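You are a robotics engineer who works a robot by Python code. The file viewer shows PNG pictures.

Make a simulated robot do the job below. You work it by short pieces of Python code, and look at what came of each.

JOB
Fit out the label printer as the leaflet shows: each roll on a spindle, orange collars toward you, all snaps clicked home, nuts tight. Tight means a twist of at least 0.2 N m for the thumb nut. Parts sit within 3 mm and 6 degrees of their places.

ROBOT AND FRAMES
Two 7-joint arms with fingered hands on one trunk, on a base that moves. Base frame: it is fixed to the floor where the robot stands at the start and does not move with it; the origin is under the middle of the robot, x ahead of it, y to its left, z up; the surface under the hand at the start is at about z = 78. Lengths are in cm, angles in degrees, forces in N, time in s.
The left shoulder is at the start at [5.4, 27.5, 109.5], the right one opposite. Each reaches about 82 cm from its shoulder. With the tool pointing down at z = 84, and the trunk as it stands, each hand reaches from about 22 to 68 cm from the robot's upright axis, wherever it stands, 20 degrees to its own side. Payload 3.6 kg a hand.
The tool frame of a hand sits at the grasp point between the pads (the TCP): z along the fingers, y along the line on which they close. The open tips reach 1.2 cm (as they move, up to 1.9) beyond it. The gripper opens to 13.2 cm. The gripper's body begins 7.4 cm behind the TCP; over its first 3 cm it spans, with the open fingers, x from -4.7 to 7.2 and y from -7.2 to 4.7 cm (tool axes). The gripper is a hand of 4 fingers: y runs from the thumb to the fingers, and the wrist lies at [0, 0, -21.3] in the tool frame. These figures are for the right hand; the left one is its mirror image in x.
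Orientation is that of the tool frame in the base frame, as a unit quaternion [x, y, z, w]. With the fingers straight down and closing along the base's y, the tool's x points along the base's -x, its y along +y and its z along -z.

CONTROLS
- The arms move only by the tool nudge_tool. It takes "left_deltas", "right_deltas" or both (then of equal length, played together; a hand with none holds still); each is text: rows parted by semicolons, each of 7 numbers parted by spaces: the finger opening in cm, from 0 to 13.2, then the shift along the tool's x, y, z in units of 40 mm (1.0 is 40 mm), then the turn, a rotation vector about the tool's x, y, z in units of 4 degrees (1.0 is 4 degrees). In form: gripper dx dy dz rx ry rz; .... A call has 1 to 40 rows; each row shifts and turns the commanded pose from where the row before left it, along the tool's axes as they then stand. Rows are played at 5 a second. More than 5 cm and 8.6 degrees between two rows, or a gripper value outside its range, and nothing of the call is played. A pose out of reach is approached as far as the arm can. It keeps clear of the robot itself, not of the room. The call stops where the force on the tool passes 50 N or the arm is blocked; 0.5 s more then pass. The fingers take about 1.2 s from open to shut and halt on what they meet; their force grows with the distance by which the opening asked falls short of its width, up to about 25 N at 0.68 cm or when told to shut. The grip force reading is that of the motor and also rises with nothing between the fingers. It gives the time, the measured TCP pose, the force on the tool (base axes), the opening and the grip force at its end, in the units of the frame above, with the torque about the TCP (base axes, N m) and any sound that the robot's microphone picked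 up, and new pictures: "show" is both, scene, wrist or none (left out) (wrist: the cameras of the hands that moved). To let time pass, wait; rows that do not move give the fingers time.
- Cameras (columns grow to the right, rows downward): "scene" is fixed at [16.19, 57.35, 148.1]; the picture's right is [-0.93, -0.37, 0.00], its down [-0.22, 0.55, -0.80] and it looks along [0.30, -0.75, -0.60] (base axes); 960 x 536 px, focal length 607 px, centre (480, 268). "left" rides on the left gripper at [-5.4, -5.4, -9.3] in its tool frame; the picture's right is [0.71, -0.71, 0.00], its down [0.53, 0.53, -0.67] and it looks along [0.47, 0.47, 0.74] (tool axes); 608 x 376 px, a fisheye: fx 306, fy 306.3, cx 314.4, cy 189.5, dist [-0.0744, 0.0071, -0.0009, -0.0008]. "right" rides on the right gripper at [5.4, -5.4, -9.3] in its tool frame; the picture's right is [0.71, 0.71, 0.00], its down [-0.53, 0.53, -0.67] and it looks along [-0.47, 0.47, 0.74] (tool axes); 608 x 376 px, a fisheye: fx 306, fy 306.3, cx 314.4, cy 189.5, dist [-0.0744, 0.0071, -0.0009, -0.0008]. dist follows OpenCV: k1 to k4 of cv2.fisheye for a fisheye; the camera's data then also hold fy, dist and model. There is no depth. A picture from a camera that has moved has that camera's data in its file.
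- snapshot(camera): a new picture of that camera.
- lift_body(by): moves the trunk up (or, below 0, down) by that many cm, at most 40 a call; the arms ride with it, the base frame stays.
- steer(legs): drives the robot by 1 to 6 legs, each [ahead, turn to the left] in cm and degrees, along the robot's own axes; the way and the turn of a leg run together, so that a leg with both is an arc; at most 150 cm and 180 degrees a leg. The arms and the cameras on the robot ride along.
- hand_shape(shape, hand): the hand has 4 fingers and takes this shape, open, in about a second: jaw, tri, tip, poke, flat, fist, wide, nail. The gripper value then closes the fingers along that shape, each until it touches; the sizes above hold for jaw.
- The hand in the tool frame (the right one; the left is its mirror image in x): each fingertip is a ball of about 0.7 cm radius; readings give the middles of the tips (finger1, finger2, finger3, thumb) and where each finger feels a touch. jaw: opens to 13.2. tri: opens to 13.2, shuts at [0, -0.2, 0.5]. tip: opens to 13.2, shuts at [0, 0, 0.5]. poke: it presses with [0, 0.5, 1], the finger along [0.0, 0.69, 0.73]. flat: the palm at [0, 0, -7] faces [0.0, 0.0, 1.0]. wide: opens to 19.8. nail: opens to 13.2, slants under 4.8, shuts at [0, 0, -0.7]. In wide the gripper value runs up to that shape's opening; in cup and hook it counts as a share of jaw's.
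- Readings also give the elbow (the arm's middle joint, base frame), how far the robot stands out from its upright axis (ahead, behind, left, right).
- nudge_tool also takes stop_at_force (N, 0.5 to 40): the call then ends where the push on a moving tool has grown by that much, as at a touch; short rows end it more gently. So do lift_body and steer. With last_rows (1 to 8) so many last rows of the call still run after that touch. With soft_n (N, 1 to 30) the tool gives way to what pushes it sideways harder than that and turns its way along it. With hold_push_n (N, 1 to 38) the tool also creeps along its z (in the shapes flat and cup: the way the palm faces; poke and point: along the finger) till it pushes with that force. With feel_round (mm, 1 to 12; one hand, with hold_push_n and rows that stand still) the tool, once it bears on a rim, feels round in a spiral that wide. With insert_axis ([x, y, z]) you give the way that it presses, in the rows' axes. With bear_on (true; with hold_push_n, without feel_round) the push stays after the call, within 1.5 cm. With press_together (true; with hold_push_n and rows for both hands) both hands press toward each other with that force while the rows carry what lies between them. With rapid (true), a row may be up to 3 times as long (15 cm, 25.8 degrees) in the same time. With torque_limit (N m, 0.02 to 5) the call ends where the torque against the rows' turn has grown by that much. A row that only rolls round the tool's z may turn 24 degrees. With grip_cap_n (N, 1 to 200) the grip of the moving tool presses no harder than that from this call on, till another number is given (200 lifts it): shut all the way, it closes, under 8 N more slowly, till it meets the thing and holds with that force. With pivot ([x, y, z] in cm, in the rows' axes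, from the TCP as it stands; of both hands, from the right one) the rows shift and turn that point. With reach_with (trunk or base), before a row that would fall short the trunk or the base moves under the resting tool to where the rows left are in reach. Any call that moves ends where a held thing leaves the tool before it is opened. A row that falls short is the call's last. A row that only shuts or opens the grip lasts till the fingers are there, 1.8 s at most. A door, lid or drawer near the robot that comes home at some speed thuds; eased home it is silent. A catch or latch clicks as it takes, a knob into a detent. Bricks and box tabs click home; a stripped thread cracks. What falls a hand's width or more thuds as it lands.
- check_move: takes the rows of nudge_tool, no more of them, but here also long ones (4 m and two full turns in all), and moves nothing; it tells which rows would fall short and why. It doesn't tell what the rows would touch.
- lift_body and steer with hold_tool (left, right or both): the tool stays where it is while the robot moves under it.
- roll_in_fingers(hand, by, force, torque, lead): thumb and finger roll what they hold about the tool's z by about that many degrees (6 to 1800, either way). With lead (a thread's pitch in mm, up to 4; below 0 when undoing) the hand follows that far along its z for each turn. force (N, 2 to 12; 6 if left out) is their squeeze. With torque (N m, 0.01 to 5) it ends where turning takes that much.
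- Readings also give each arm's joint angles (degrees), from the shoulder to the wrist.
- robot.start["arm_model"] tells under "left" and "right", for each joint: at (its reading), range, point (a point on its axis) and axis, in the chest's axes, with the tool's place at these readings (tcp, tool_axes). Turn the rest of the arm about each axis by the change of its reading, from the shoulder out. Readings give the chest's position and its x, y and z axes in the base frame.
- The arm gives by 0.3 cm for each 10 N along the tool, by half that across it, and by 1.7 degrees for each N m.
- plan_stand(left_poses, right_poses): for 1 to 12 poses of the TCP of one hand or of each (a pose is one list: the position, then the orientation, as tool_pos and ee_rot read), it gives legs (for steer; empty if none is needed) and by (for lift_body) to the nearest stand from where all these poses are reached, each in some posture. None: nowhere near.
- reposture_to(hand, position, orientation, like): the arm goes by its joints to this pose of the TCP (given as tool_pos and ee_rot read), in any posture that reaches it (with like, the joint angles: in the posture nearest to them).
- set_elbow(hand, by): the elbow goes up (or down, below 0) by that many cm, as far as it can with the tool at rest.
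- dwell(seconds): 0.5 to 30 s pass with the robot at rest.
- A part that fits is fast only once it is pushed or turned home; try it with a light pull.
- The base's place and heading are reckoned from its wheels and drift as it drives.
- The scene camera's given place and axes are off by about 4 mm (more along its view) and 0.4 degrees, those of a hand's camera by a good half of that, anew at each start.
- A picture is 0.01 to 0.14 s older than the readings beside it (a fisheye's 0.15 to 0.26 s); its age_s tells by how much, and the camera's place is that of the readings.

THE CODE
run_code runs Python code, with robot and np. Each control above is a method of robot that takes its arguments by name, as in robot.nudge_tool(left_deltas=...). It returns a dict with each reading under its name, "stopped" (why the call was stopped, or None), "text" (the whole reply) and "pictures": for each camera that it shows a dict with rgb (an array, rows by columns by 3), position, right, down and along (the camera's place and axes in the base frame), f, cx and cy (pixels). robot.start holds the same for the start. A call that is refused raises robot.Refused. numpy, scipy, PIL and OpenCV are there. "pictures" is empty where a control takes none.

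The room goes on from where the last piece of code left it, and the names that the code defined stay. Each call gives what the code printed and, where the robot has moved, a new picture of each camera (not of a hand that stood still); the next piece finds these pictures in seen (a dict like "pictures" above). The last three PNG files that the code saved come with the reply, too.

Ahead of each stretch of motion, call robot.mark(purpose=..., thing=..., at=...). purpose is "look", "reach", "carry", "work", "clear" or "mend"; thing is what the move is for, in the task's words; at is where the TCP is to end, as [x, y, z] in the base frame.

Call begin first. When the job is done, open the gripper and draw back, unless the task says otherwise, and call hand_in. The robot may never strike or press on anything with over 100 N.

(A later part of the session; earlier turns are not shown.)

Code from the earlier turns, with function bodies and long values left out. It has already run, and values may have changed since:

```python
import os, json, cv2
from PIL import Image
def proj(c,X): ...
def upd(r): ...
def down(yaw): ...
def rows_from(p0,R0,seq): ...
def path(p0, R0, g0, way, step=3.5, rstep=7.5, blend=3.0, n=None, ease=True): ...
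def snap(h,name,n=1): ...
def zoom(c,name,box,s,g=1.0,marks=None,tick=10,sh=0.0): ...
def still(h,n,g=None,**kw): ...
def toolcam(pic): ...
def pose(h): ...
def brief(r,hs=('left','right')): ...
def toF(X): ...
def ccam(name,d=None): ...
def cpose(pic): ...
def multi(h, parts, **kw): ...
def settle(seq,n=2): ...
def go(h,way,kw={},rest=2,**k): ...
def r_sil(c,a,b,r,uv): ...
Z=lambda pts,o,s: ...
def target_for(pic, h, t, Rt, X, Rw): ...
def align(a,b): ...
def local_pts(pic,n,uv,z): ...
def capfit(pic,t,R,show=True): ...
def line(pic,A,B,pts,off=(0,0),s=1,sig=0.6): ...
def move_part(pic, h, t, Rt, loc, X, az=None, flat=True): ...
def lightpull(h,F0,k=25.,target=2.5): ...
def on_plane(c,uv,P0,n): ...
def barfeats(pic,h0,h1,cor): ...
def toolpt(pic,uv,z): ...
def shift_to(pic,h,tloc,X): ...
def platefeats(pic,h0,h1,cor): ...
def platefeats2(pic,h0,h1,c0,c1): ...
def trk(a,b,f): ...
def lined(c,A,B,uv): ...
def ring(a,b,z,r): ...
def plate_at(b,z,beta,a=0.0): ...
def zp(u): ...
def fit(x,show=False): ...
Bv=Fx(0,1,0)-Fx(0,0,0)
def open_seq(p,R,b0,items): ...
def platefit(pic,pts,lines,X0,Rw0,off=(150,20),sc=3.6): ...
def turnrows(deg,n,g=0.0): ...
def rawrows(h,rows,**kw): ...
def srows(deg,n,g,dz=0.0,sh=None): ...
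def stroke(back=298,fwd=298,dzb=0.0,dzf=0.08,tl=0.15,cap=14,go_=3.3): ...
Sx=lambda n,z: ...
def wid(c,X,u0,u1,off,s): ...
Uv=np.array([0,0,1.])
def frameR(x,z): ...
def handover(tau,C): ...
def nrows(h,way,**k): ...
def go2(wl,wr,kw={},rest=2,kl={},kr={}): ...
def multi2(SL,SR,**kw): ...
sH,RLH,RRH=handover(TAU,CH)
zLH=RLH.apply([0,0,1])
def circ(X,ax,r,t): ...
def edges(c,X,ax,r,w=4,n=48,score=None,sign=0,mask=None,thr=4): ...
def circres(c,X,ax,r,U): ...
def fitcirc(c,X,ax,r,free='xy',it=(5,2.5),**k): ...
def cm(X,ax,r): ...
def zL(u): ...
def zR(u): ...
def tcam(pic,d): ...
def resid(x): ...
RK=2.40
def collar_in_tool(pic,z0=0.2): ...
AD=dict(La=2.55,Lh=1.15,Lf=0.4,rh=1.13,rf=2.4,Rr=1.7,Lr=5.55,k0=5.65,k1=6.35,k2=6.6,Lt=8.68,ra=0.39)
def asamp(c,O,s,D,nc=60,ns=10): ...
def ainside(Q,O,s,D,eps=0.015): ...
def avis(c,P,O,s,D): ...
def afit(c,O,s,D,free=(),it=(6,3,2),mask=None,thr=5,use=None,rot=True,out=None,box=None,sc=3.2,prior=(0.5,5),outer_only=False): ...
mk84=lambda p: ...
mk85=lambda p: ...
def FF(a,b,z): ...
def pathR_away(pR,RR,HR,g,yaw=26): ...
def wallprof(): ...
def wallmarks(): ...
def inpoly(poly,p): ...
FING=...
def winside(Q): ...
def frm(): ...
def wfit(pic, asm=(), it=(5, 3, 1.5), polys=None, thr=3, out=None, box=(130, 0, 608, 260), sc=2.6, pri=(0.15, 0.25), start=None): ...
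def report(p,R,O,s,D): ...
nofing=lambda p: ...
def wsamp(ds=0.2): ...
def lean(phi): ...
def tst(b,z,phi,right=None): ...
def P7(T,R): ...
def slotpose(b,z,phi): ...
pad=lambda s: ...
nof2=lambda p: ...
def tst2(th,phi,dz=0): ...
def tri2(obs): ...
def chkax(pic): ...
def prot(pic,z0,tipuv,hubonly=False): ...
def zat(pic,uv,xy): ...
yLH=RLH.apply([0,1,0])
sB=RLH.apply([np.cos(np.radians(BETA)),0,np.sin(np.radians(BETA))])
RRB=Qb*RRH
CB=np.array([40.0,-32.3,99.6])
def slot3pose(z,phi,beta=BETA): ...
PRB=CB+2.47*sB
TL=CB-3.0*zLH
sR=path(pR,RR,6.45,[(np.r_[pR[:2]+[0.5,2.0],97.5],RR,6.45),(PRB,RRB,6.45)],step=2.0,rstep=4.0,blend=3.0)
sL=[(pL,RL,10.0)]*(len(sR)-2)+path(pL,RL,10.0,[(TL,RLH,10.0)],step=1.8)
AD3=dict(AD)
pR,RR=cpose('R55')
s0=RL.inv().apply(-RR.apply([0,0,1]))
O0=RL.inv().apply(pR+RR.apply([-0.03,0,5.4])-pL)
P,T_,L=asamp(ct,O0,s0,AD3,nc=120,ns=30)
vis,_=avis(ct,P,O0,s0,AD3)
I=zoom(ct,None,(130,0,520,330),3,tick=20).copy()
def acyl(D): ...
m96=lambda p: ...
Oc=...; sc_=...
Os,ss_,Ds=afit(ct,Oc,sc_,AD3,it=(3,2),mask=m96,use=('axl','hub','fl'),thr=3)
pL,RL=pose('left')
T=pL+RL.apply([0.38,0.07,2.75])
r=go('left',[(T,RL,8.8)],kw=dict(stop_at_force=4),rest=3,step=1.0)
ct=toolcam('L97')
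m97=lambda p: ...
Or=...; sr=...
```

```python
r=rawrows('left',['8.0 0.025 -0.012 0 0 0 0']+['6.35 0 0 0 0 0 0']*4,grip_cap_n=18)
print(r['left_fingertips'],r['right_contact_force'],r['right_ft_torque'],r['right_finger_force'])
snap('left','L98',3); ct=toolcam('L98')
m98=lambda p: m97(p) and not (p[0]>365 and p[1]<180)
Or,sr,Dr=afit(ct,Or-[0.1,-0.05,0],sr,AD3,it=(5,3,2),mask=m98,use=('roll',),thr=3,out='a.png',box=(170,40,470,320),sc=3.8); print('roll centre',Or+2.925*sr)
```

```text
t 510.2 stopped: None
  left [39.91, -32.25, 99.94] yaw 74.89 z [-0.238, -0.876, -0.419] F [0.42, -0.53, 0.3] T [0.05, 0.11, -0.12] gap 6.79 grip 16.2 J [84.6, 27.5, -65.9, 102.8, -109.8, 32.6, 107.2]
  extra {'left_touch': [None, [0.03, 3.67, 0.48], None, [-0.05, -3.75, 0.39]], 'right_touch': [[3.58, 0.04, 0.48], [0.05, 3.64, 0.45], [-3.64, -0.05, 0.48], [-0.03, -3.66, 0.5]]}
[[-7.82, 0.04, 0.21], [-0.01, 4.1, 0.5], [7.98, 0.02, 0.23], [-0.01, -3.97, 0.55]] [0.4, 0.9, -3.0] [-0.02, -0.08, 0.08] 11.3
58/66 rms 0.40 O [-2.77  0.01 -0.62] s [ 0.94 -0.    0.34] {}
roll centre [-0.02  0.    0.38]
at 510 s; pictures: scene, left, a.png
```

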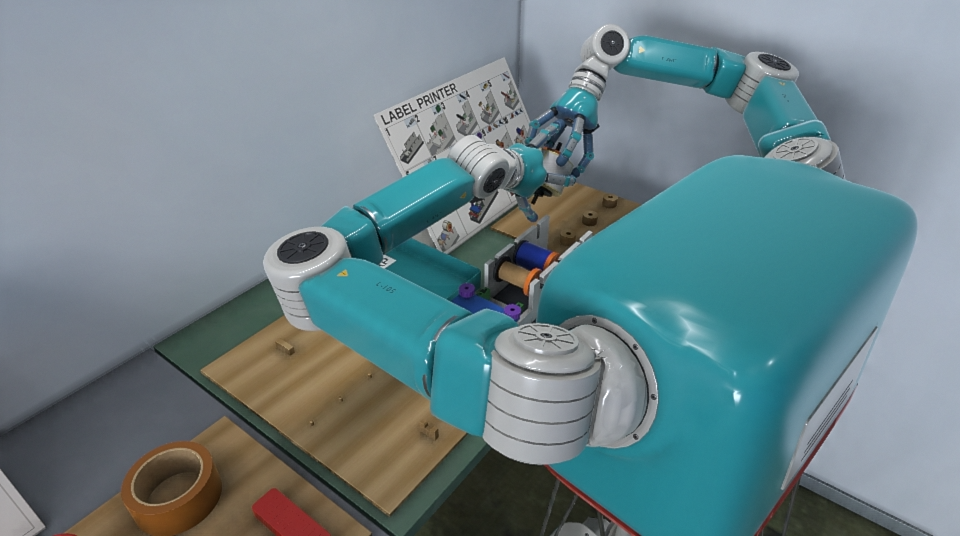

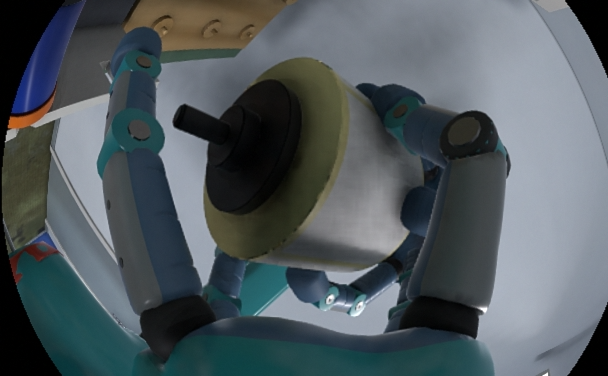

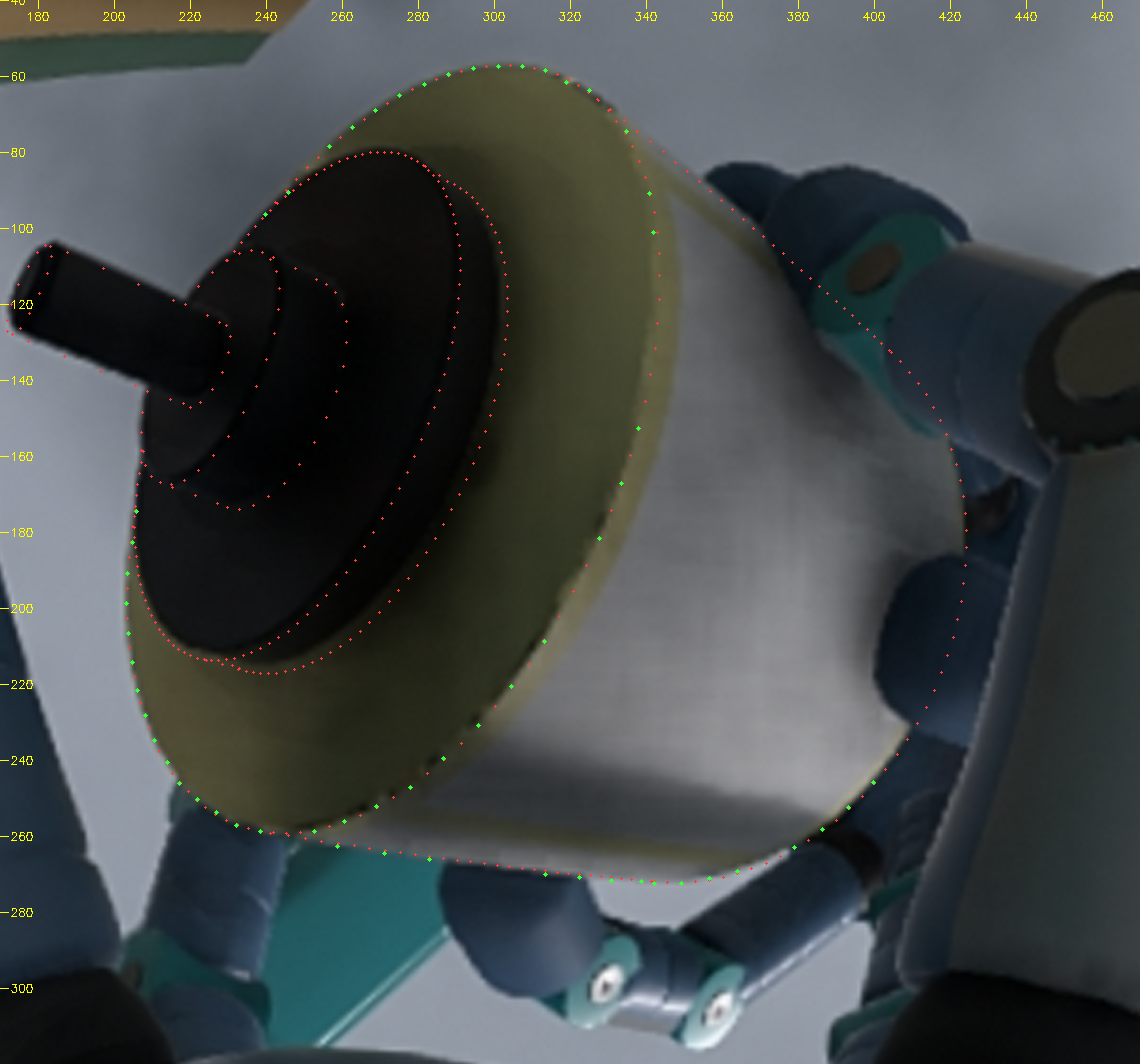

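```python
robot.mark(purpose='clear',thing='label roll on its spindle',at=pose('right')[0].round(1).tolist())
r=still('right',4,g=8.8); print(r['left_fingertips'],r['left_finger_force'],r['left_contact_force'],r.get('left_touch'))
snap('left','L99',3); ct=toolcam('L99')
Or,sr,Dr=afit(ct,Or,sr,AD3,it=(5,3,2),mask=m98,use=('roll',),thr=3); print('roll centre',Or+2.925*sr)
```

```text
t 512.0 stopped: None
  right [39.44, -33.77, 101.67] yaw 39.73 z [0.183, 0.684, -0.706] F [0.01, 0.0, -0.27] T [0.02, 0.01, -0.01] gap 8.64 grip 0.1 J [71.5, 74.5, -49.1, 107.5, -48.9, 71.6, 84.0]
  extra {'left_touch': [None, [-0.09, 3.73, 0.58], None, [0.06, -3.72, 0.4]]}
[[-7.63, -0.04, 0.36], [-0.01, 4.1, 0.5], [7.51, 0.01, 0.42], [-0.01, -3.97, 0.55]] 16.6 [0.5, -0.2, -0.8] [None, [-0.09, 3.73, 0.58], None, [0.06, -3.72, 0.4]]
63/69 rms 0.46 O [-2.81 -0.   -0.57] s [ 0.94 -0.01  0.33] {}
roll centre [-0.05 -0.02  0.39]
at 512 s; pictures: scene, right
```

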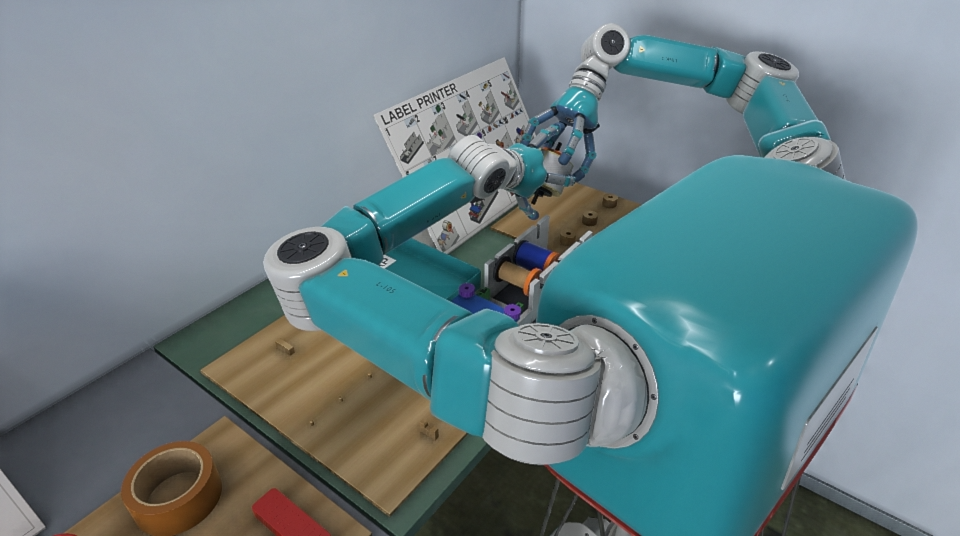

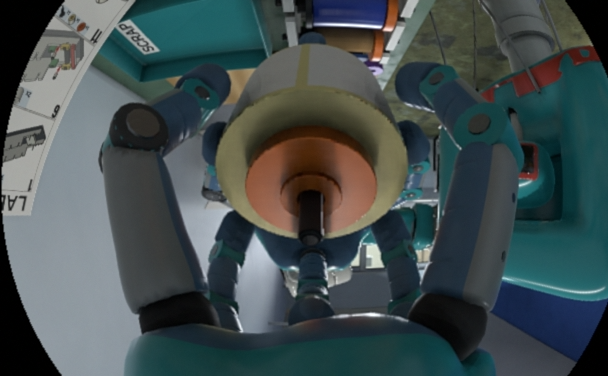

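```python
pL,RL=pose('left'); pR,RR=pose('right'); nB=np.cross(sB,yLH); nB*=np.sign(nB@zLH)
REST=np.array([32.5,-47.0,105.0])
sR=path(pR,RR,8.8,[(pR+6.5*sB,RR,8.8),(pR+12*sB+2*nB,RR,8.8),(REST,down(15),8.8)],blend=2.0,step=2.4,rstep=6)
Tm,Rm=slot3pose(97.5,3); Tm=Tm+6.5*Bv
sL=[(pL,RL,6.35)]*4+path(pL,RL,6.35,[(Tm,Rm,6.35)],step=2.0,rstep=6.0)
n=max(len(sL),len(sR)); pad=lambda s: s+[s[-1]]*(n-len(s))
t=robot.check_move(left_deltas=rows_from(pL,RL,pad(sL)),right_deltas=rows_from(pR,RR,pad(sR))); print(len(sL),len(sR),t['text'][:300])
print([toF(q+Q.apply([-7.7,0,0.4])).round(1).tolist() for q,Q,g in sL[3::3]])
print('gap right TCP - left near spare',[round(float(np.linalg.norm(a[0]+a[1].apply([7.6,0,0.4])-b[0])),1) for a,b in zip(pad(sL),pad(sR))])
```

```text
23 15 every row is in reach
left fingertips at the last pose, as now bent (base frame): [[45.7, -27.9, 95.0], [39.8, -22.2, 97.7], [31.9, -24.4, 100.2], [37.7, -30.0, 97.3]]
right fingertips at the last pose, as now bent (base frame): [[27.6, -48.5, 104.1], [31.2, -42.4, 104.1], [37.4, -45.9, 104.2], [33.
[[2.8, -14.3, 92.8], [3.7, -13.0, 92.9], [4.8, -11.8, 93.2], [5.8, -11.2, 93.6], [6.6, -10.9, 94.0], [7.2, -11.1, 94.5], [7.3, -11.5, 94.9]]
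gap right TCP - left near spare [4.3, 2.6, 2.4, 4.1, 6.3, 8.2, 9.2, 10.0, 10.8, 11.7, 12.7, 13.7, 14.8, 15.8, 16.7, 17.5, 18.3, 19.2, 20.1, 21.0, 21.9, 22.6, 23.0]
at 512 s; pictures: scene
```

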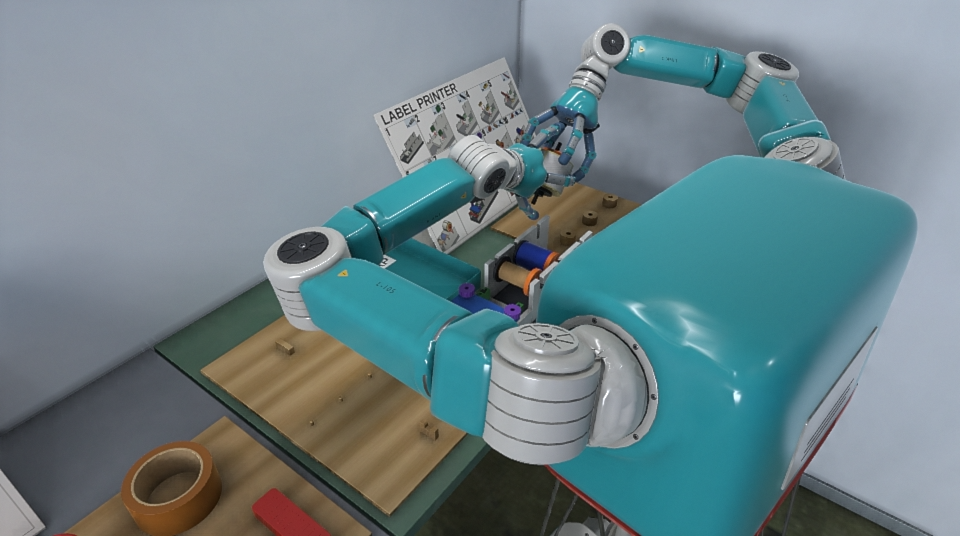

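```python
robot.mark(purpose='carry',thing='label roll on its spindle',at=Tm.round(1).tolist())
r=multi2(settle(sL,2),sR); print(r['left_fingertips'],r['right_elbow'],r['left_elbow'],r['stands out'])
snap('left','L100',3); ct=toolcam('L100')
FING3=[FING[0],[(368,78),(420,78),(500,110),(515,160),(505,376),(405,376),(425,165),(385,150)],[(200,235),(250,250),(245,376),(195,376)],FING[3]]
nof3=lambda p: not any(inpoly(g,p) for g in FING3)
Or,sr,Dr=afit(ct,Or,sr,AD3,it=(5,3,2),mask=nof3,use=('roll',),thr=3,out='a.png',box=(150,30,480,320),sc=3.6); print('roll centre',Or+2.925*sr)
```

```text
t 517.9 stopped: None
  left [38.84, -26.36, 98.1] yaw -11.75 z [-0.349, 0.097, -0.932] F [0.19, 0.11, 0.08] T [0.0, 0.0, 0.02] gap 6.75 grip 14.6 J [106.9, 3.2, -66.4, 51.2, -64.8, 101.6, -4.1]
  right [32.5, -47.12, 104.81] yaw 15.17 z [0.003, -0.003, -1.0] F [-0.38, -0.09, -0.3] T [-0.01, -0.03, -0.04] gap 8.64 grip 0.0 J [88.4, 81.5, -55.0, 108.3, -69.9, 106.3, 102.6]
  extra {'left_touch': [None, [-0.02, 3.73, 0.57], None, [0.01, -3.74, 0.38]]}
[[-7.63, -0.04, 0.36], [-0.01, 4.1, 0.5], [7.51, 0.01, 0.42], [-0.01, -3.97, 0.55]] [6.86, -57.61, 117.09] [45.24, 0.67, 113.91] [51.7, 25.5, 35.5, 59.8]
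67/71 rms 0.42 O [-2.8  -0.06 -0.57] s [0.94 0.02 0.34] {}
roll centre [-0.05 -0.    0.43]
at 518 s; pictures: scene, right, left, a.png
```

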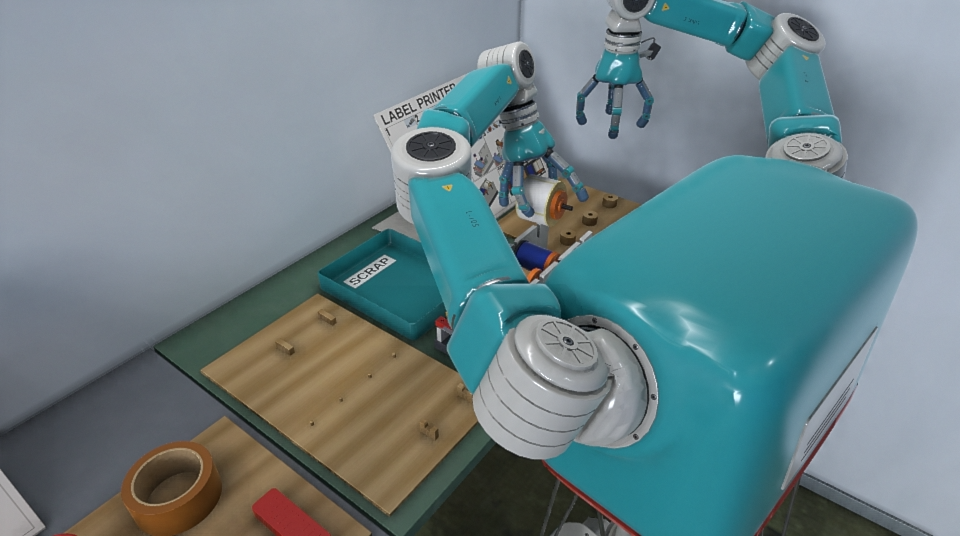

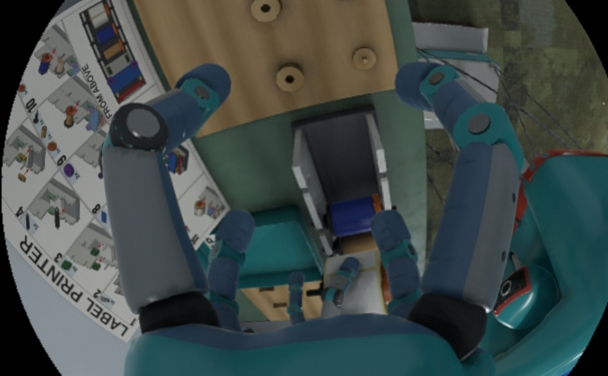

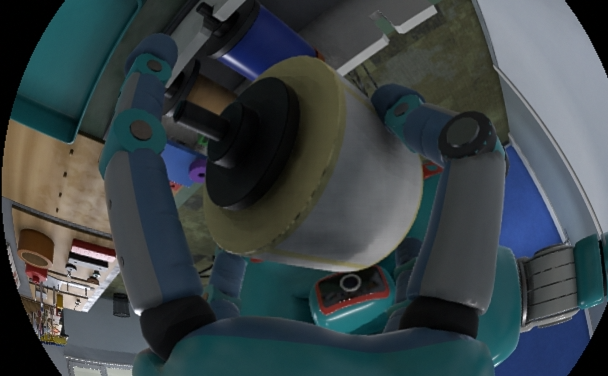

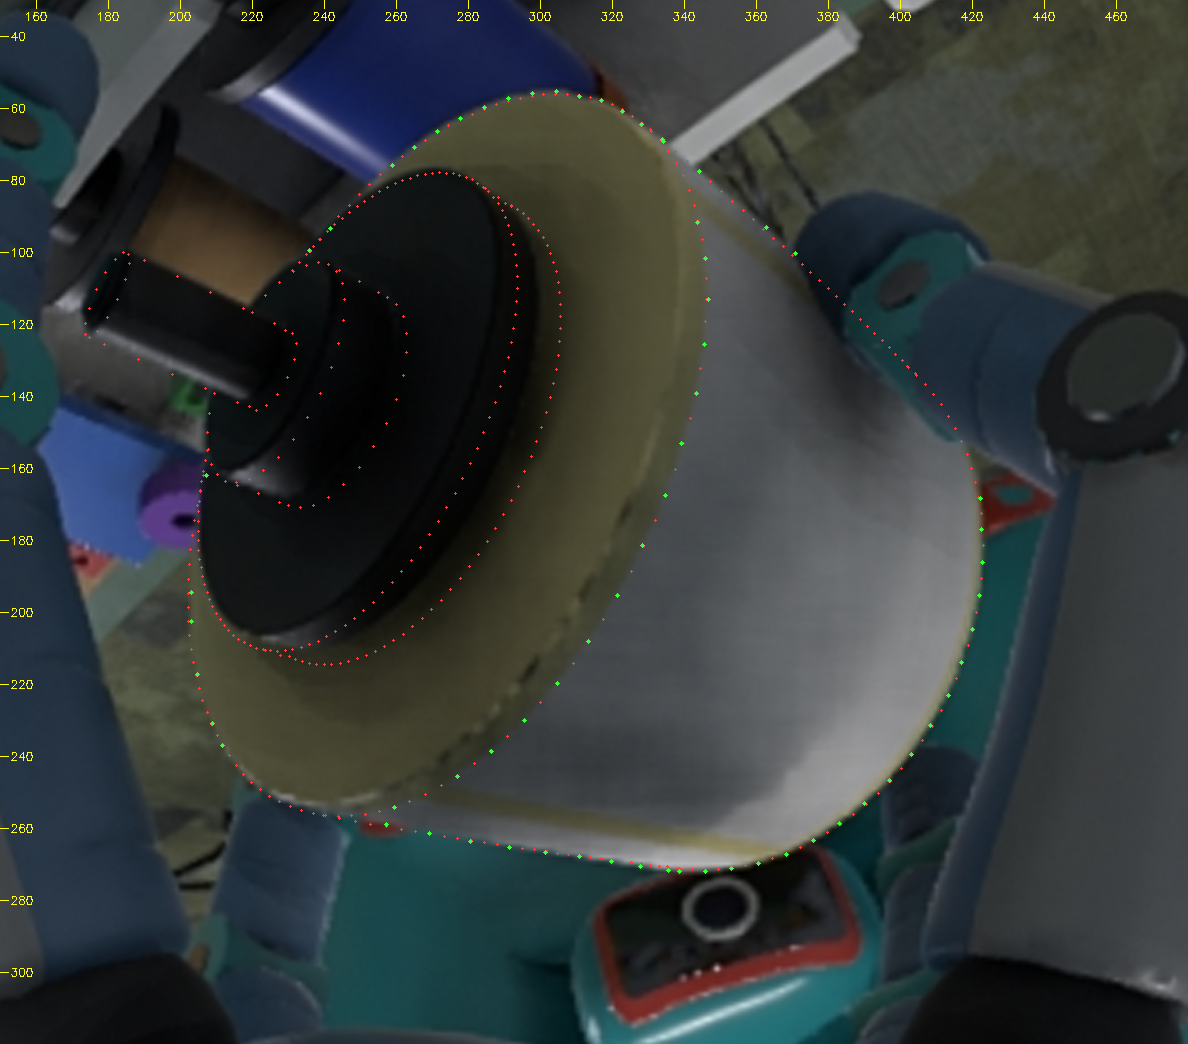

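```python
Or,sr,Dr=afit(ct,Or,sr,AD3,it=(5,3,2),mask=nof3,use=('roll',),thr=3,outer_only=True); print('roll centre',Or+2.925*sr)
Os,ss_,Ds=afit(ct,Or,sr,AD3,it=(6,3,2),mask=nof3,use=('axl','hub','fl'),thr=2); print('spindle centre',Os+2.75*ss_)
robot.mark(purpose='carry',thing='label roll on its spindle',at=slot3pose(85.45,29)[0].round(1).tolist())
r=upd(robot.steer(legs=[[0,-32]],hold_tool='left')); brief(r); print(r['robot x, y, heading'],r['left_fingertips'])
snap('left','L101',3); snap('right','R57',2); ct=toolcam('L101')
Or,sr,Dr=afit(ct,Or,sr,AD3,it=(5,3,2),mask=nof3,use=('roll',),thr=3,outer_only=True); print('roll centre',Or+2.925*sr)
Os,ss_,Ds=afit(ct,Os,ss_,AD3,it=(6,3,2),mask=nof3,use=('axl','hub','fl'),thr=2,out='a.png',box=(150,30,480,320),sc=3.6); print('spindle centre',Os+2.75*ss_)
zoom(ccam('L101'),'b.png',(120,0,520,220),3.2,g=-0.7,marks=wallmarks(),tick=20)
```

```text
50/51 rms 0.44 O [-2.83 -0.04 -0.53] s [0.94 0.01 0.33] {}
roll centre [-0.07  0.    0.43]
128/135 rms 0.36 O [-2.84  0.04 -0.36] s [ 0.95 -0.01  0.31] {}
spindle centre [-0.23  0.01  0.49]
t 523.3 stopped: None
  left [39.14, -25.97, 98.15] yaw -10.78 z [-0.354, 0.092, -0.931] F [0.8, 0.1, -0.8] T [0.01, 0.02, -0.02] gap 6.75 grip 14.8 J [92.2, 45.3, -63.5, 99.3, -62.3, 90.1, 30.0]
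  right [4.7, -52.99, 104.7] yaw -15.96 z [0.001, 0.002, -1.0] F [-0.1, -0.6, 0.9] T [0.0, 0.04, -0.01] gap 8.65 grip 0.0 J [86.3, 85.1, -54.3, 106.6, -70.3, 106.7, 97.1]
  extra {'left_touch': [None, [0.0, 3.65, 0.68], None, [0.0, -3.64, 0.51]]}
[10.79, 1.62, -54.6] [[-7.63, -0.04, 0.36], [-0.01, 4.1, 0.5], [7.51, 0.01, 0.42], [-0.01, -3.97, 0.55]]
43/47 rms 0.32 O [-2.86 -0.04 -0.51] s [0.95 0.02 0.32] {}
roll centre [-0.09  0.    0.43]
123/136 rms 0.40 O [-2.86  0.03 -0.34] s [ 0.95 -0.01  0.3 ] {}
spindle centre [-0.24 -0.    0.48]
at 523 s; pictures: scene, right, left, a.png, b.png
```

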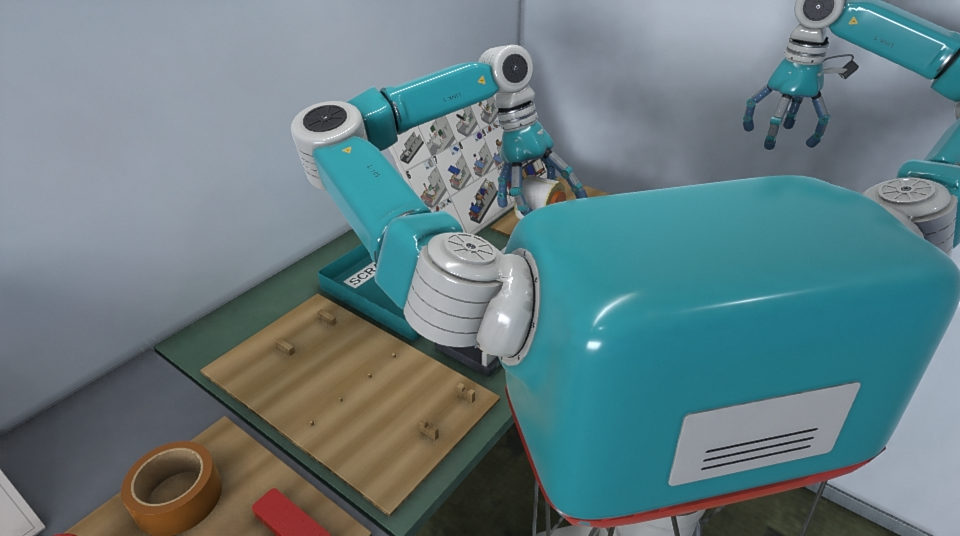

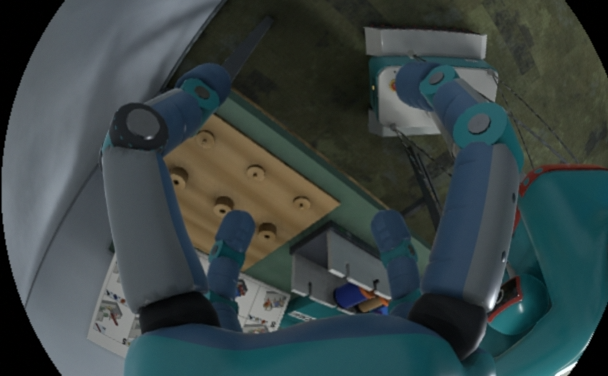

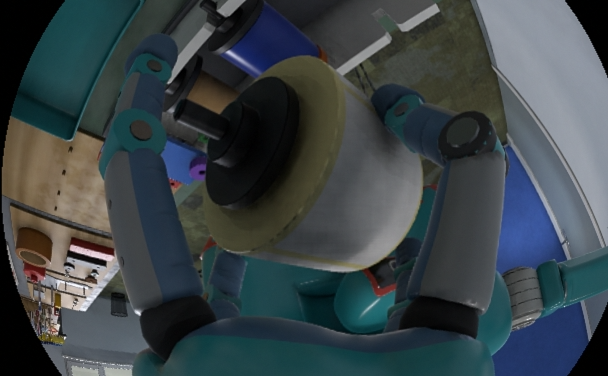

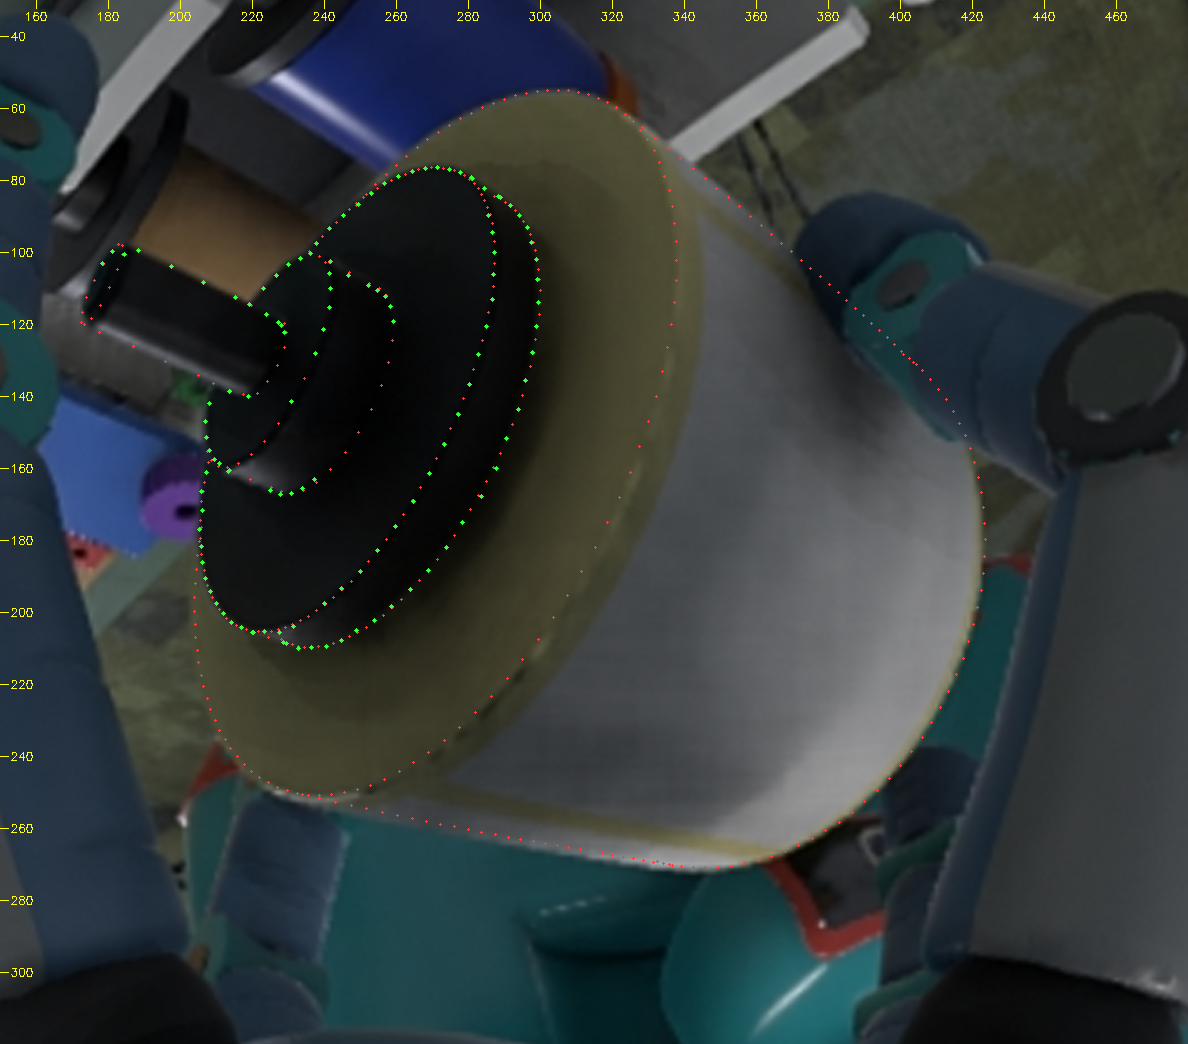

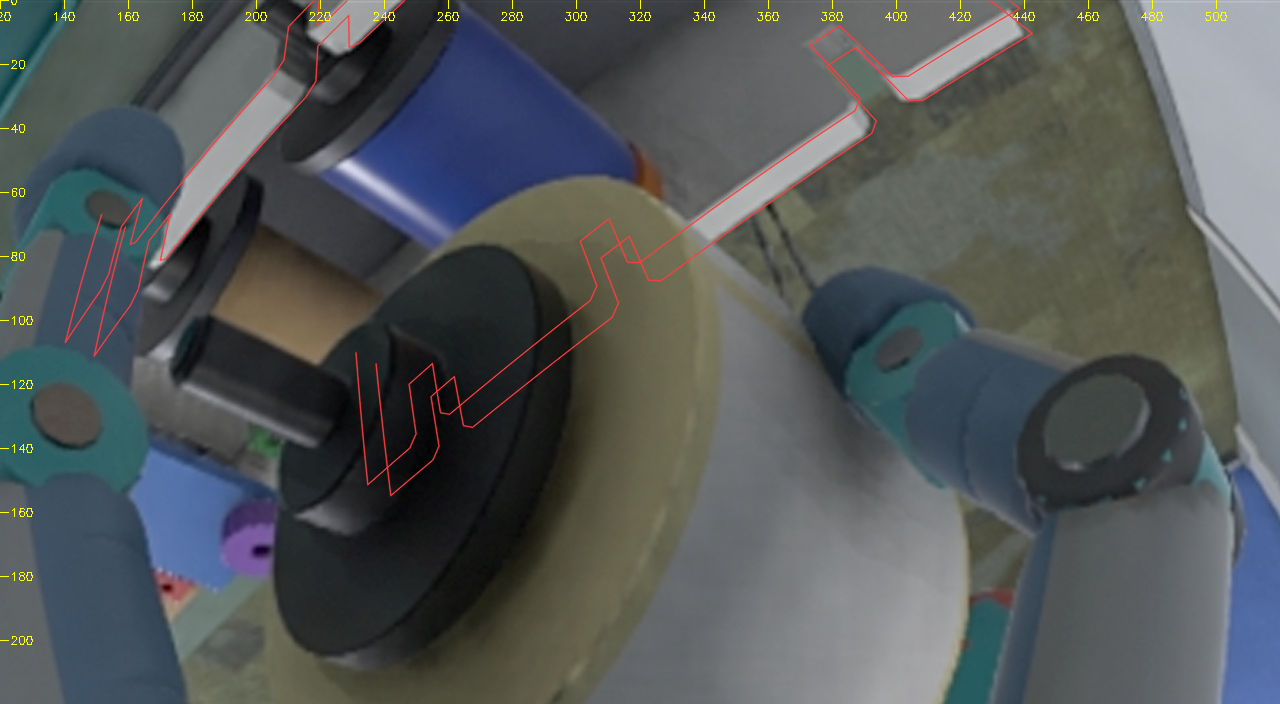

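```python
pa,Ra=wfit('L101',[(Os,ss_,AD3)],polys=FING3); p0,R0=cpose('L101'); dP=pa-p0
cen=Os+2.75*ss_; BE=18.0
_,R3=slot3pose(90,29,BE); T3=FF(0,'bs3',90.3)-R3.apply(cen)-0.7*dP
pL,RL=pose('left')
seq=path(pL,RL,6.35,[(T3+3.0*Uv,R3,6.35),(T3,R3,6.35)],step=1.6,rstep=4.5,blend=1.5)
t=robot.check_move(left_deltas=rows_from(pL,RL,seq+path(T3,R3,6.35,[(T3-5.4*Uv,R3,6.35)],n=4))); print(t['text'][:300]); assert 'every row' in t['text']
r=multi('left',[settle(seq,4)]); print(r['left_fingertips'])
snap('left','L102',3); ct=toolcam('L102')
Or,sr,Dr=afit(ct,Or,sr,AD3,it=(5,3,2),mask=nof3,use=('roll',),thr=3,outer_only=True); print('roll centre',Or+2.925*sr)
Os,ss_,Ds=afit(ct,Os,ss_,AD3,it=(6,3,2),mask=nof3,use=('axl','hub','fl'),thr=2,out='a.png',box=(150,30,480,320),sc=3.6); print('spindle centre',Os+2.75*ss_)
zoom(ccam('L102'),'b.png',(90,0,608,376),2.4,g=-0.7,marks=wallmarks(),tick=20)
```

```text
walls 157/160 rms 0.36 corr [-0.07 -0.3   0.02  0.75  0.11 -0.7 ] TCP in frame [  0.41 -11.54  98.17]
every row is in reach
left fingertips at the last pose, as now bent (base frame): [[44.2, -33.1, 82.8], [37.8, -28.8, 86.8], [29.7, -31.6, 86.9], [36.0, -35.7, 82.8]]
t 526.3 stopped: None
  left [36.84, -32.61, 90.72] yaw -14.78 z [-0.179, 0.524, -0.833] F [-0.16, -0.2, 0.09] T [0.01, 0.0, -0.02] gap 6.78 grip 15.3 J [101.5, 11.8, -88.2, 48.8, -53.5, 108.1, 11.9]
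  extra {'left_touch': [None, [-0.04, 3.62, 0.5], None, [0.04, -3.71, 0.58]]}
[[-7.63, -0.04, 0.36], [0.04, 4.0, 0.52], [7.51, 0.01, 0.42], [-0.03, -4.12, 0.54]]
47/53 rms 0.37 O [-2.86 -0.13 -0.49] s [0.95 0.02 0.32] {}
roll centre [-0.09 -0.08  0.45]
108/139 rms 0.45 O [-2.84 -0.06 -0.26] s [ 0.95 -0.    0.31] {}
spindle centre [-0.23 -0.07  0.58]
at 526 s; pictures: scene, left, a.png, b.png
```

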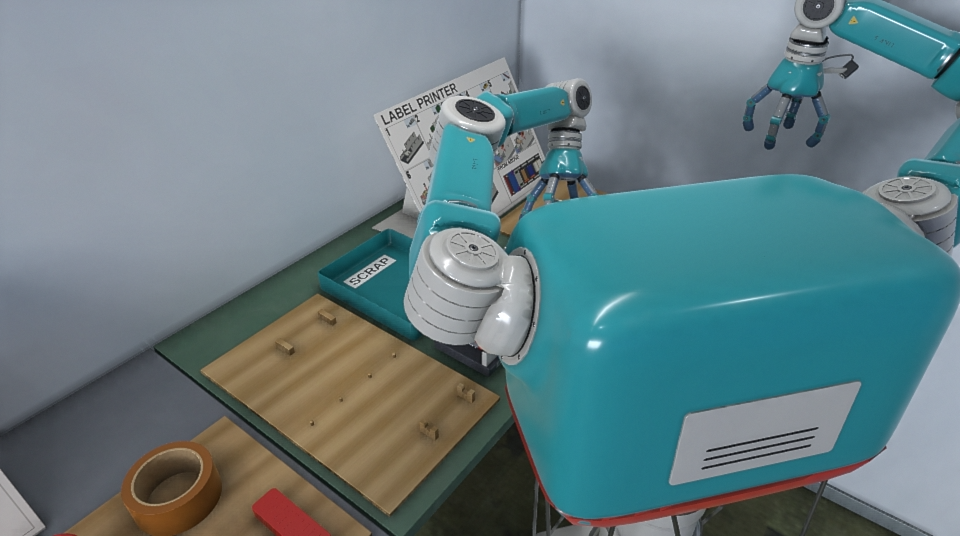

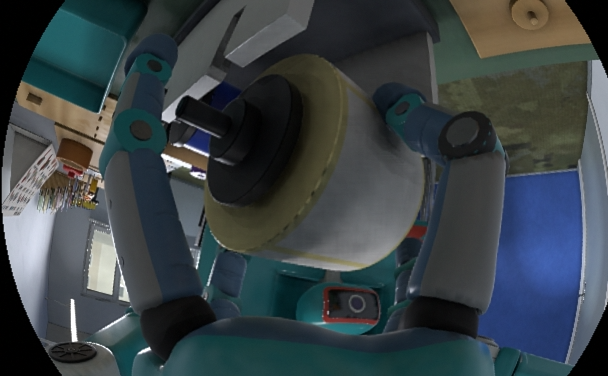

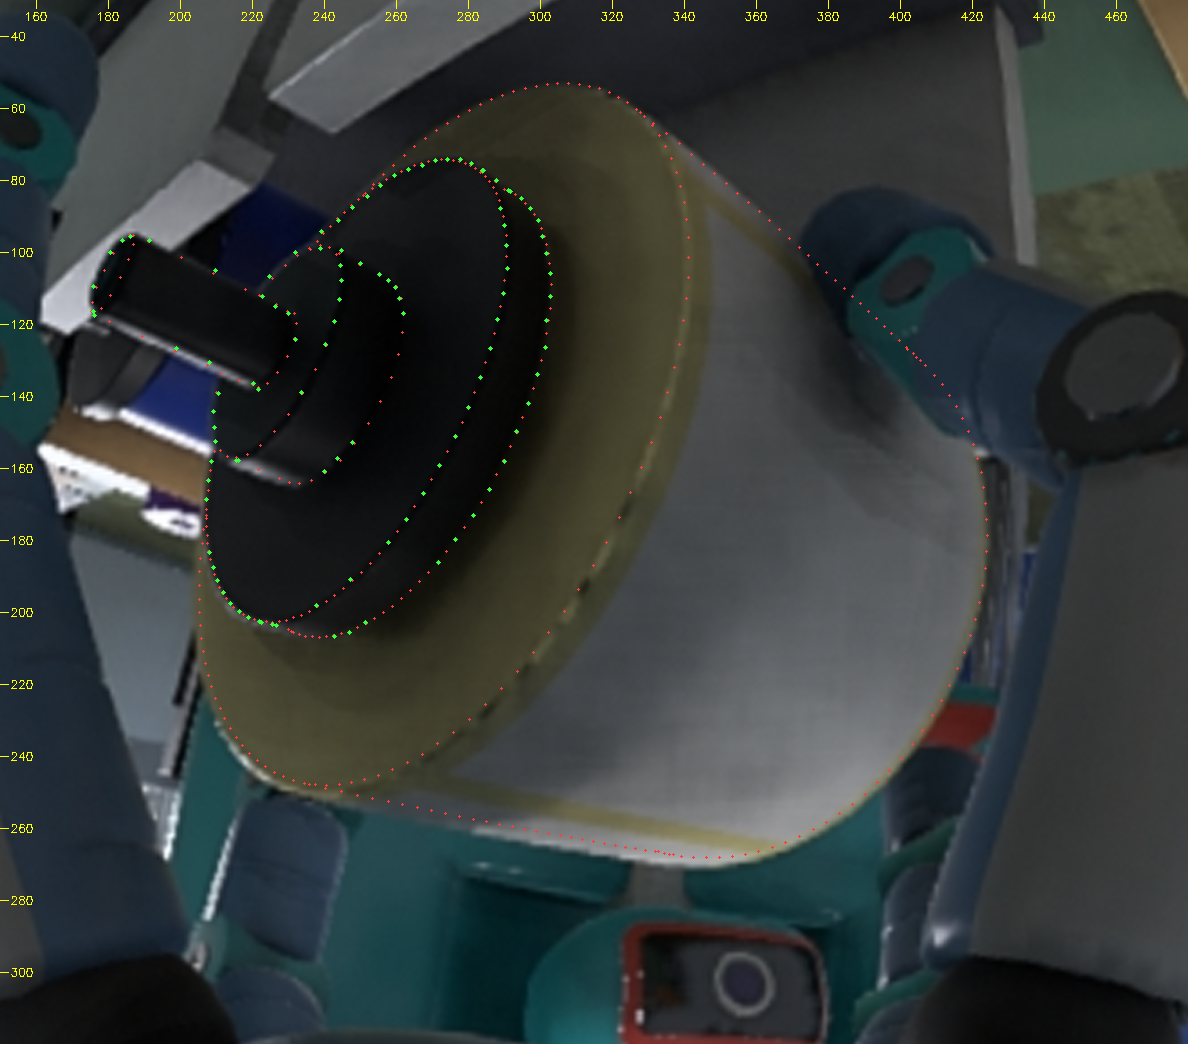

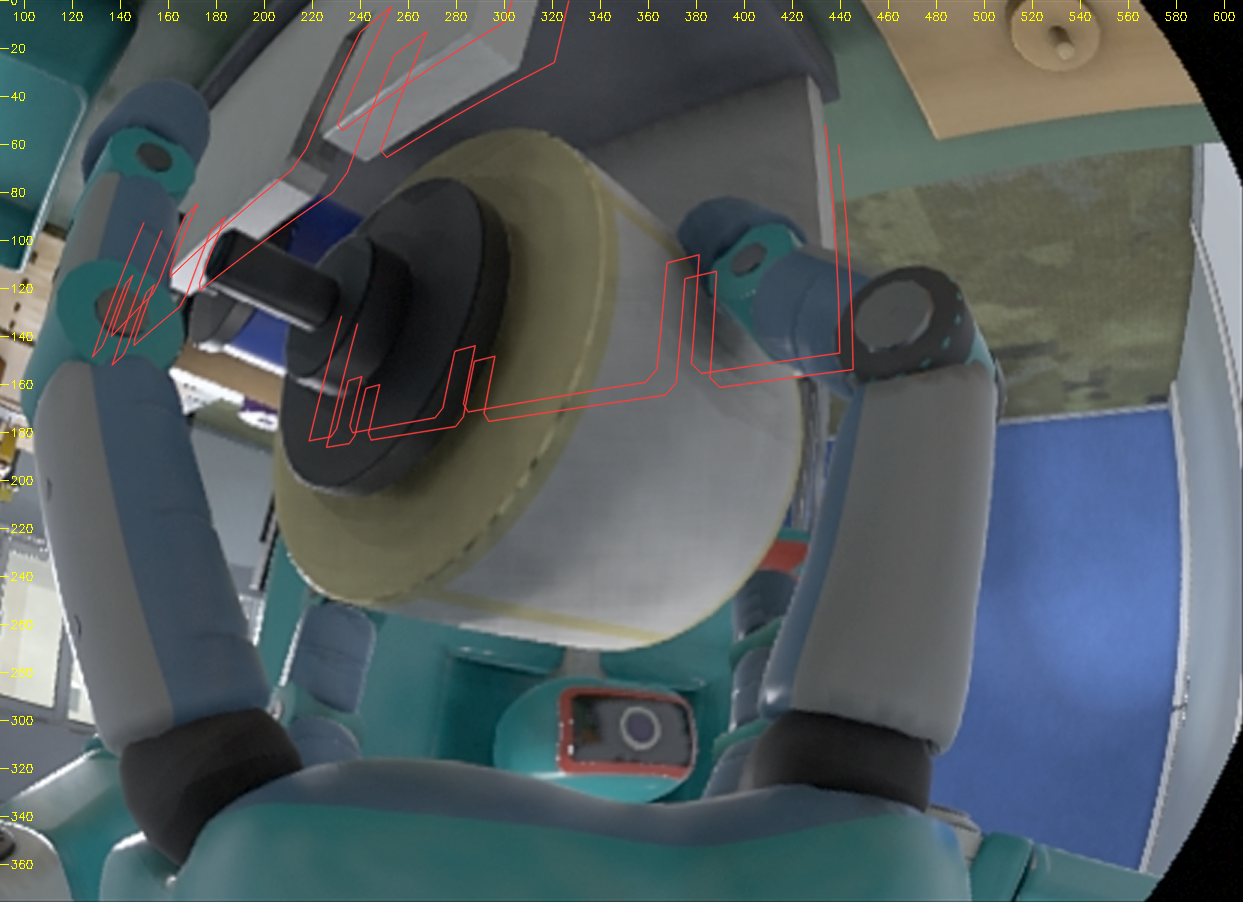

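```python
c=ccam('L102')
zoom(c,'a.png',(155,0,335,140),7,g=-0.6,tick=10)
zoom(c,'b.png',(380,0,480,200),5.5,g=-0.6,tick=10)
snap('right','R58',3); zoom(ccam('R58'),'c.png',(270,200,430,340),7,g=-0.7,tick=10,marks=wallmarks())
```

```text
at 526 s; pictures: a.png, b.png, c.png
```

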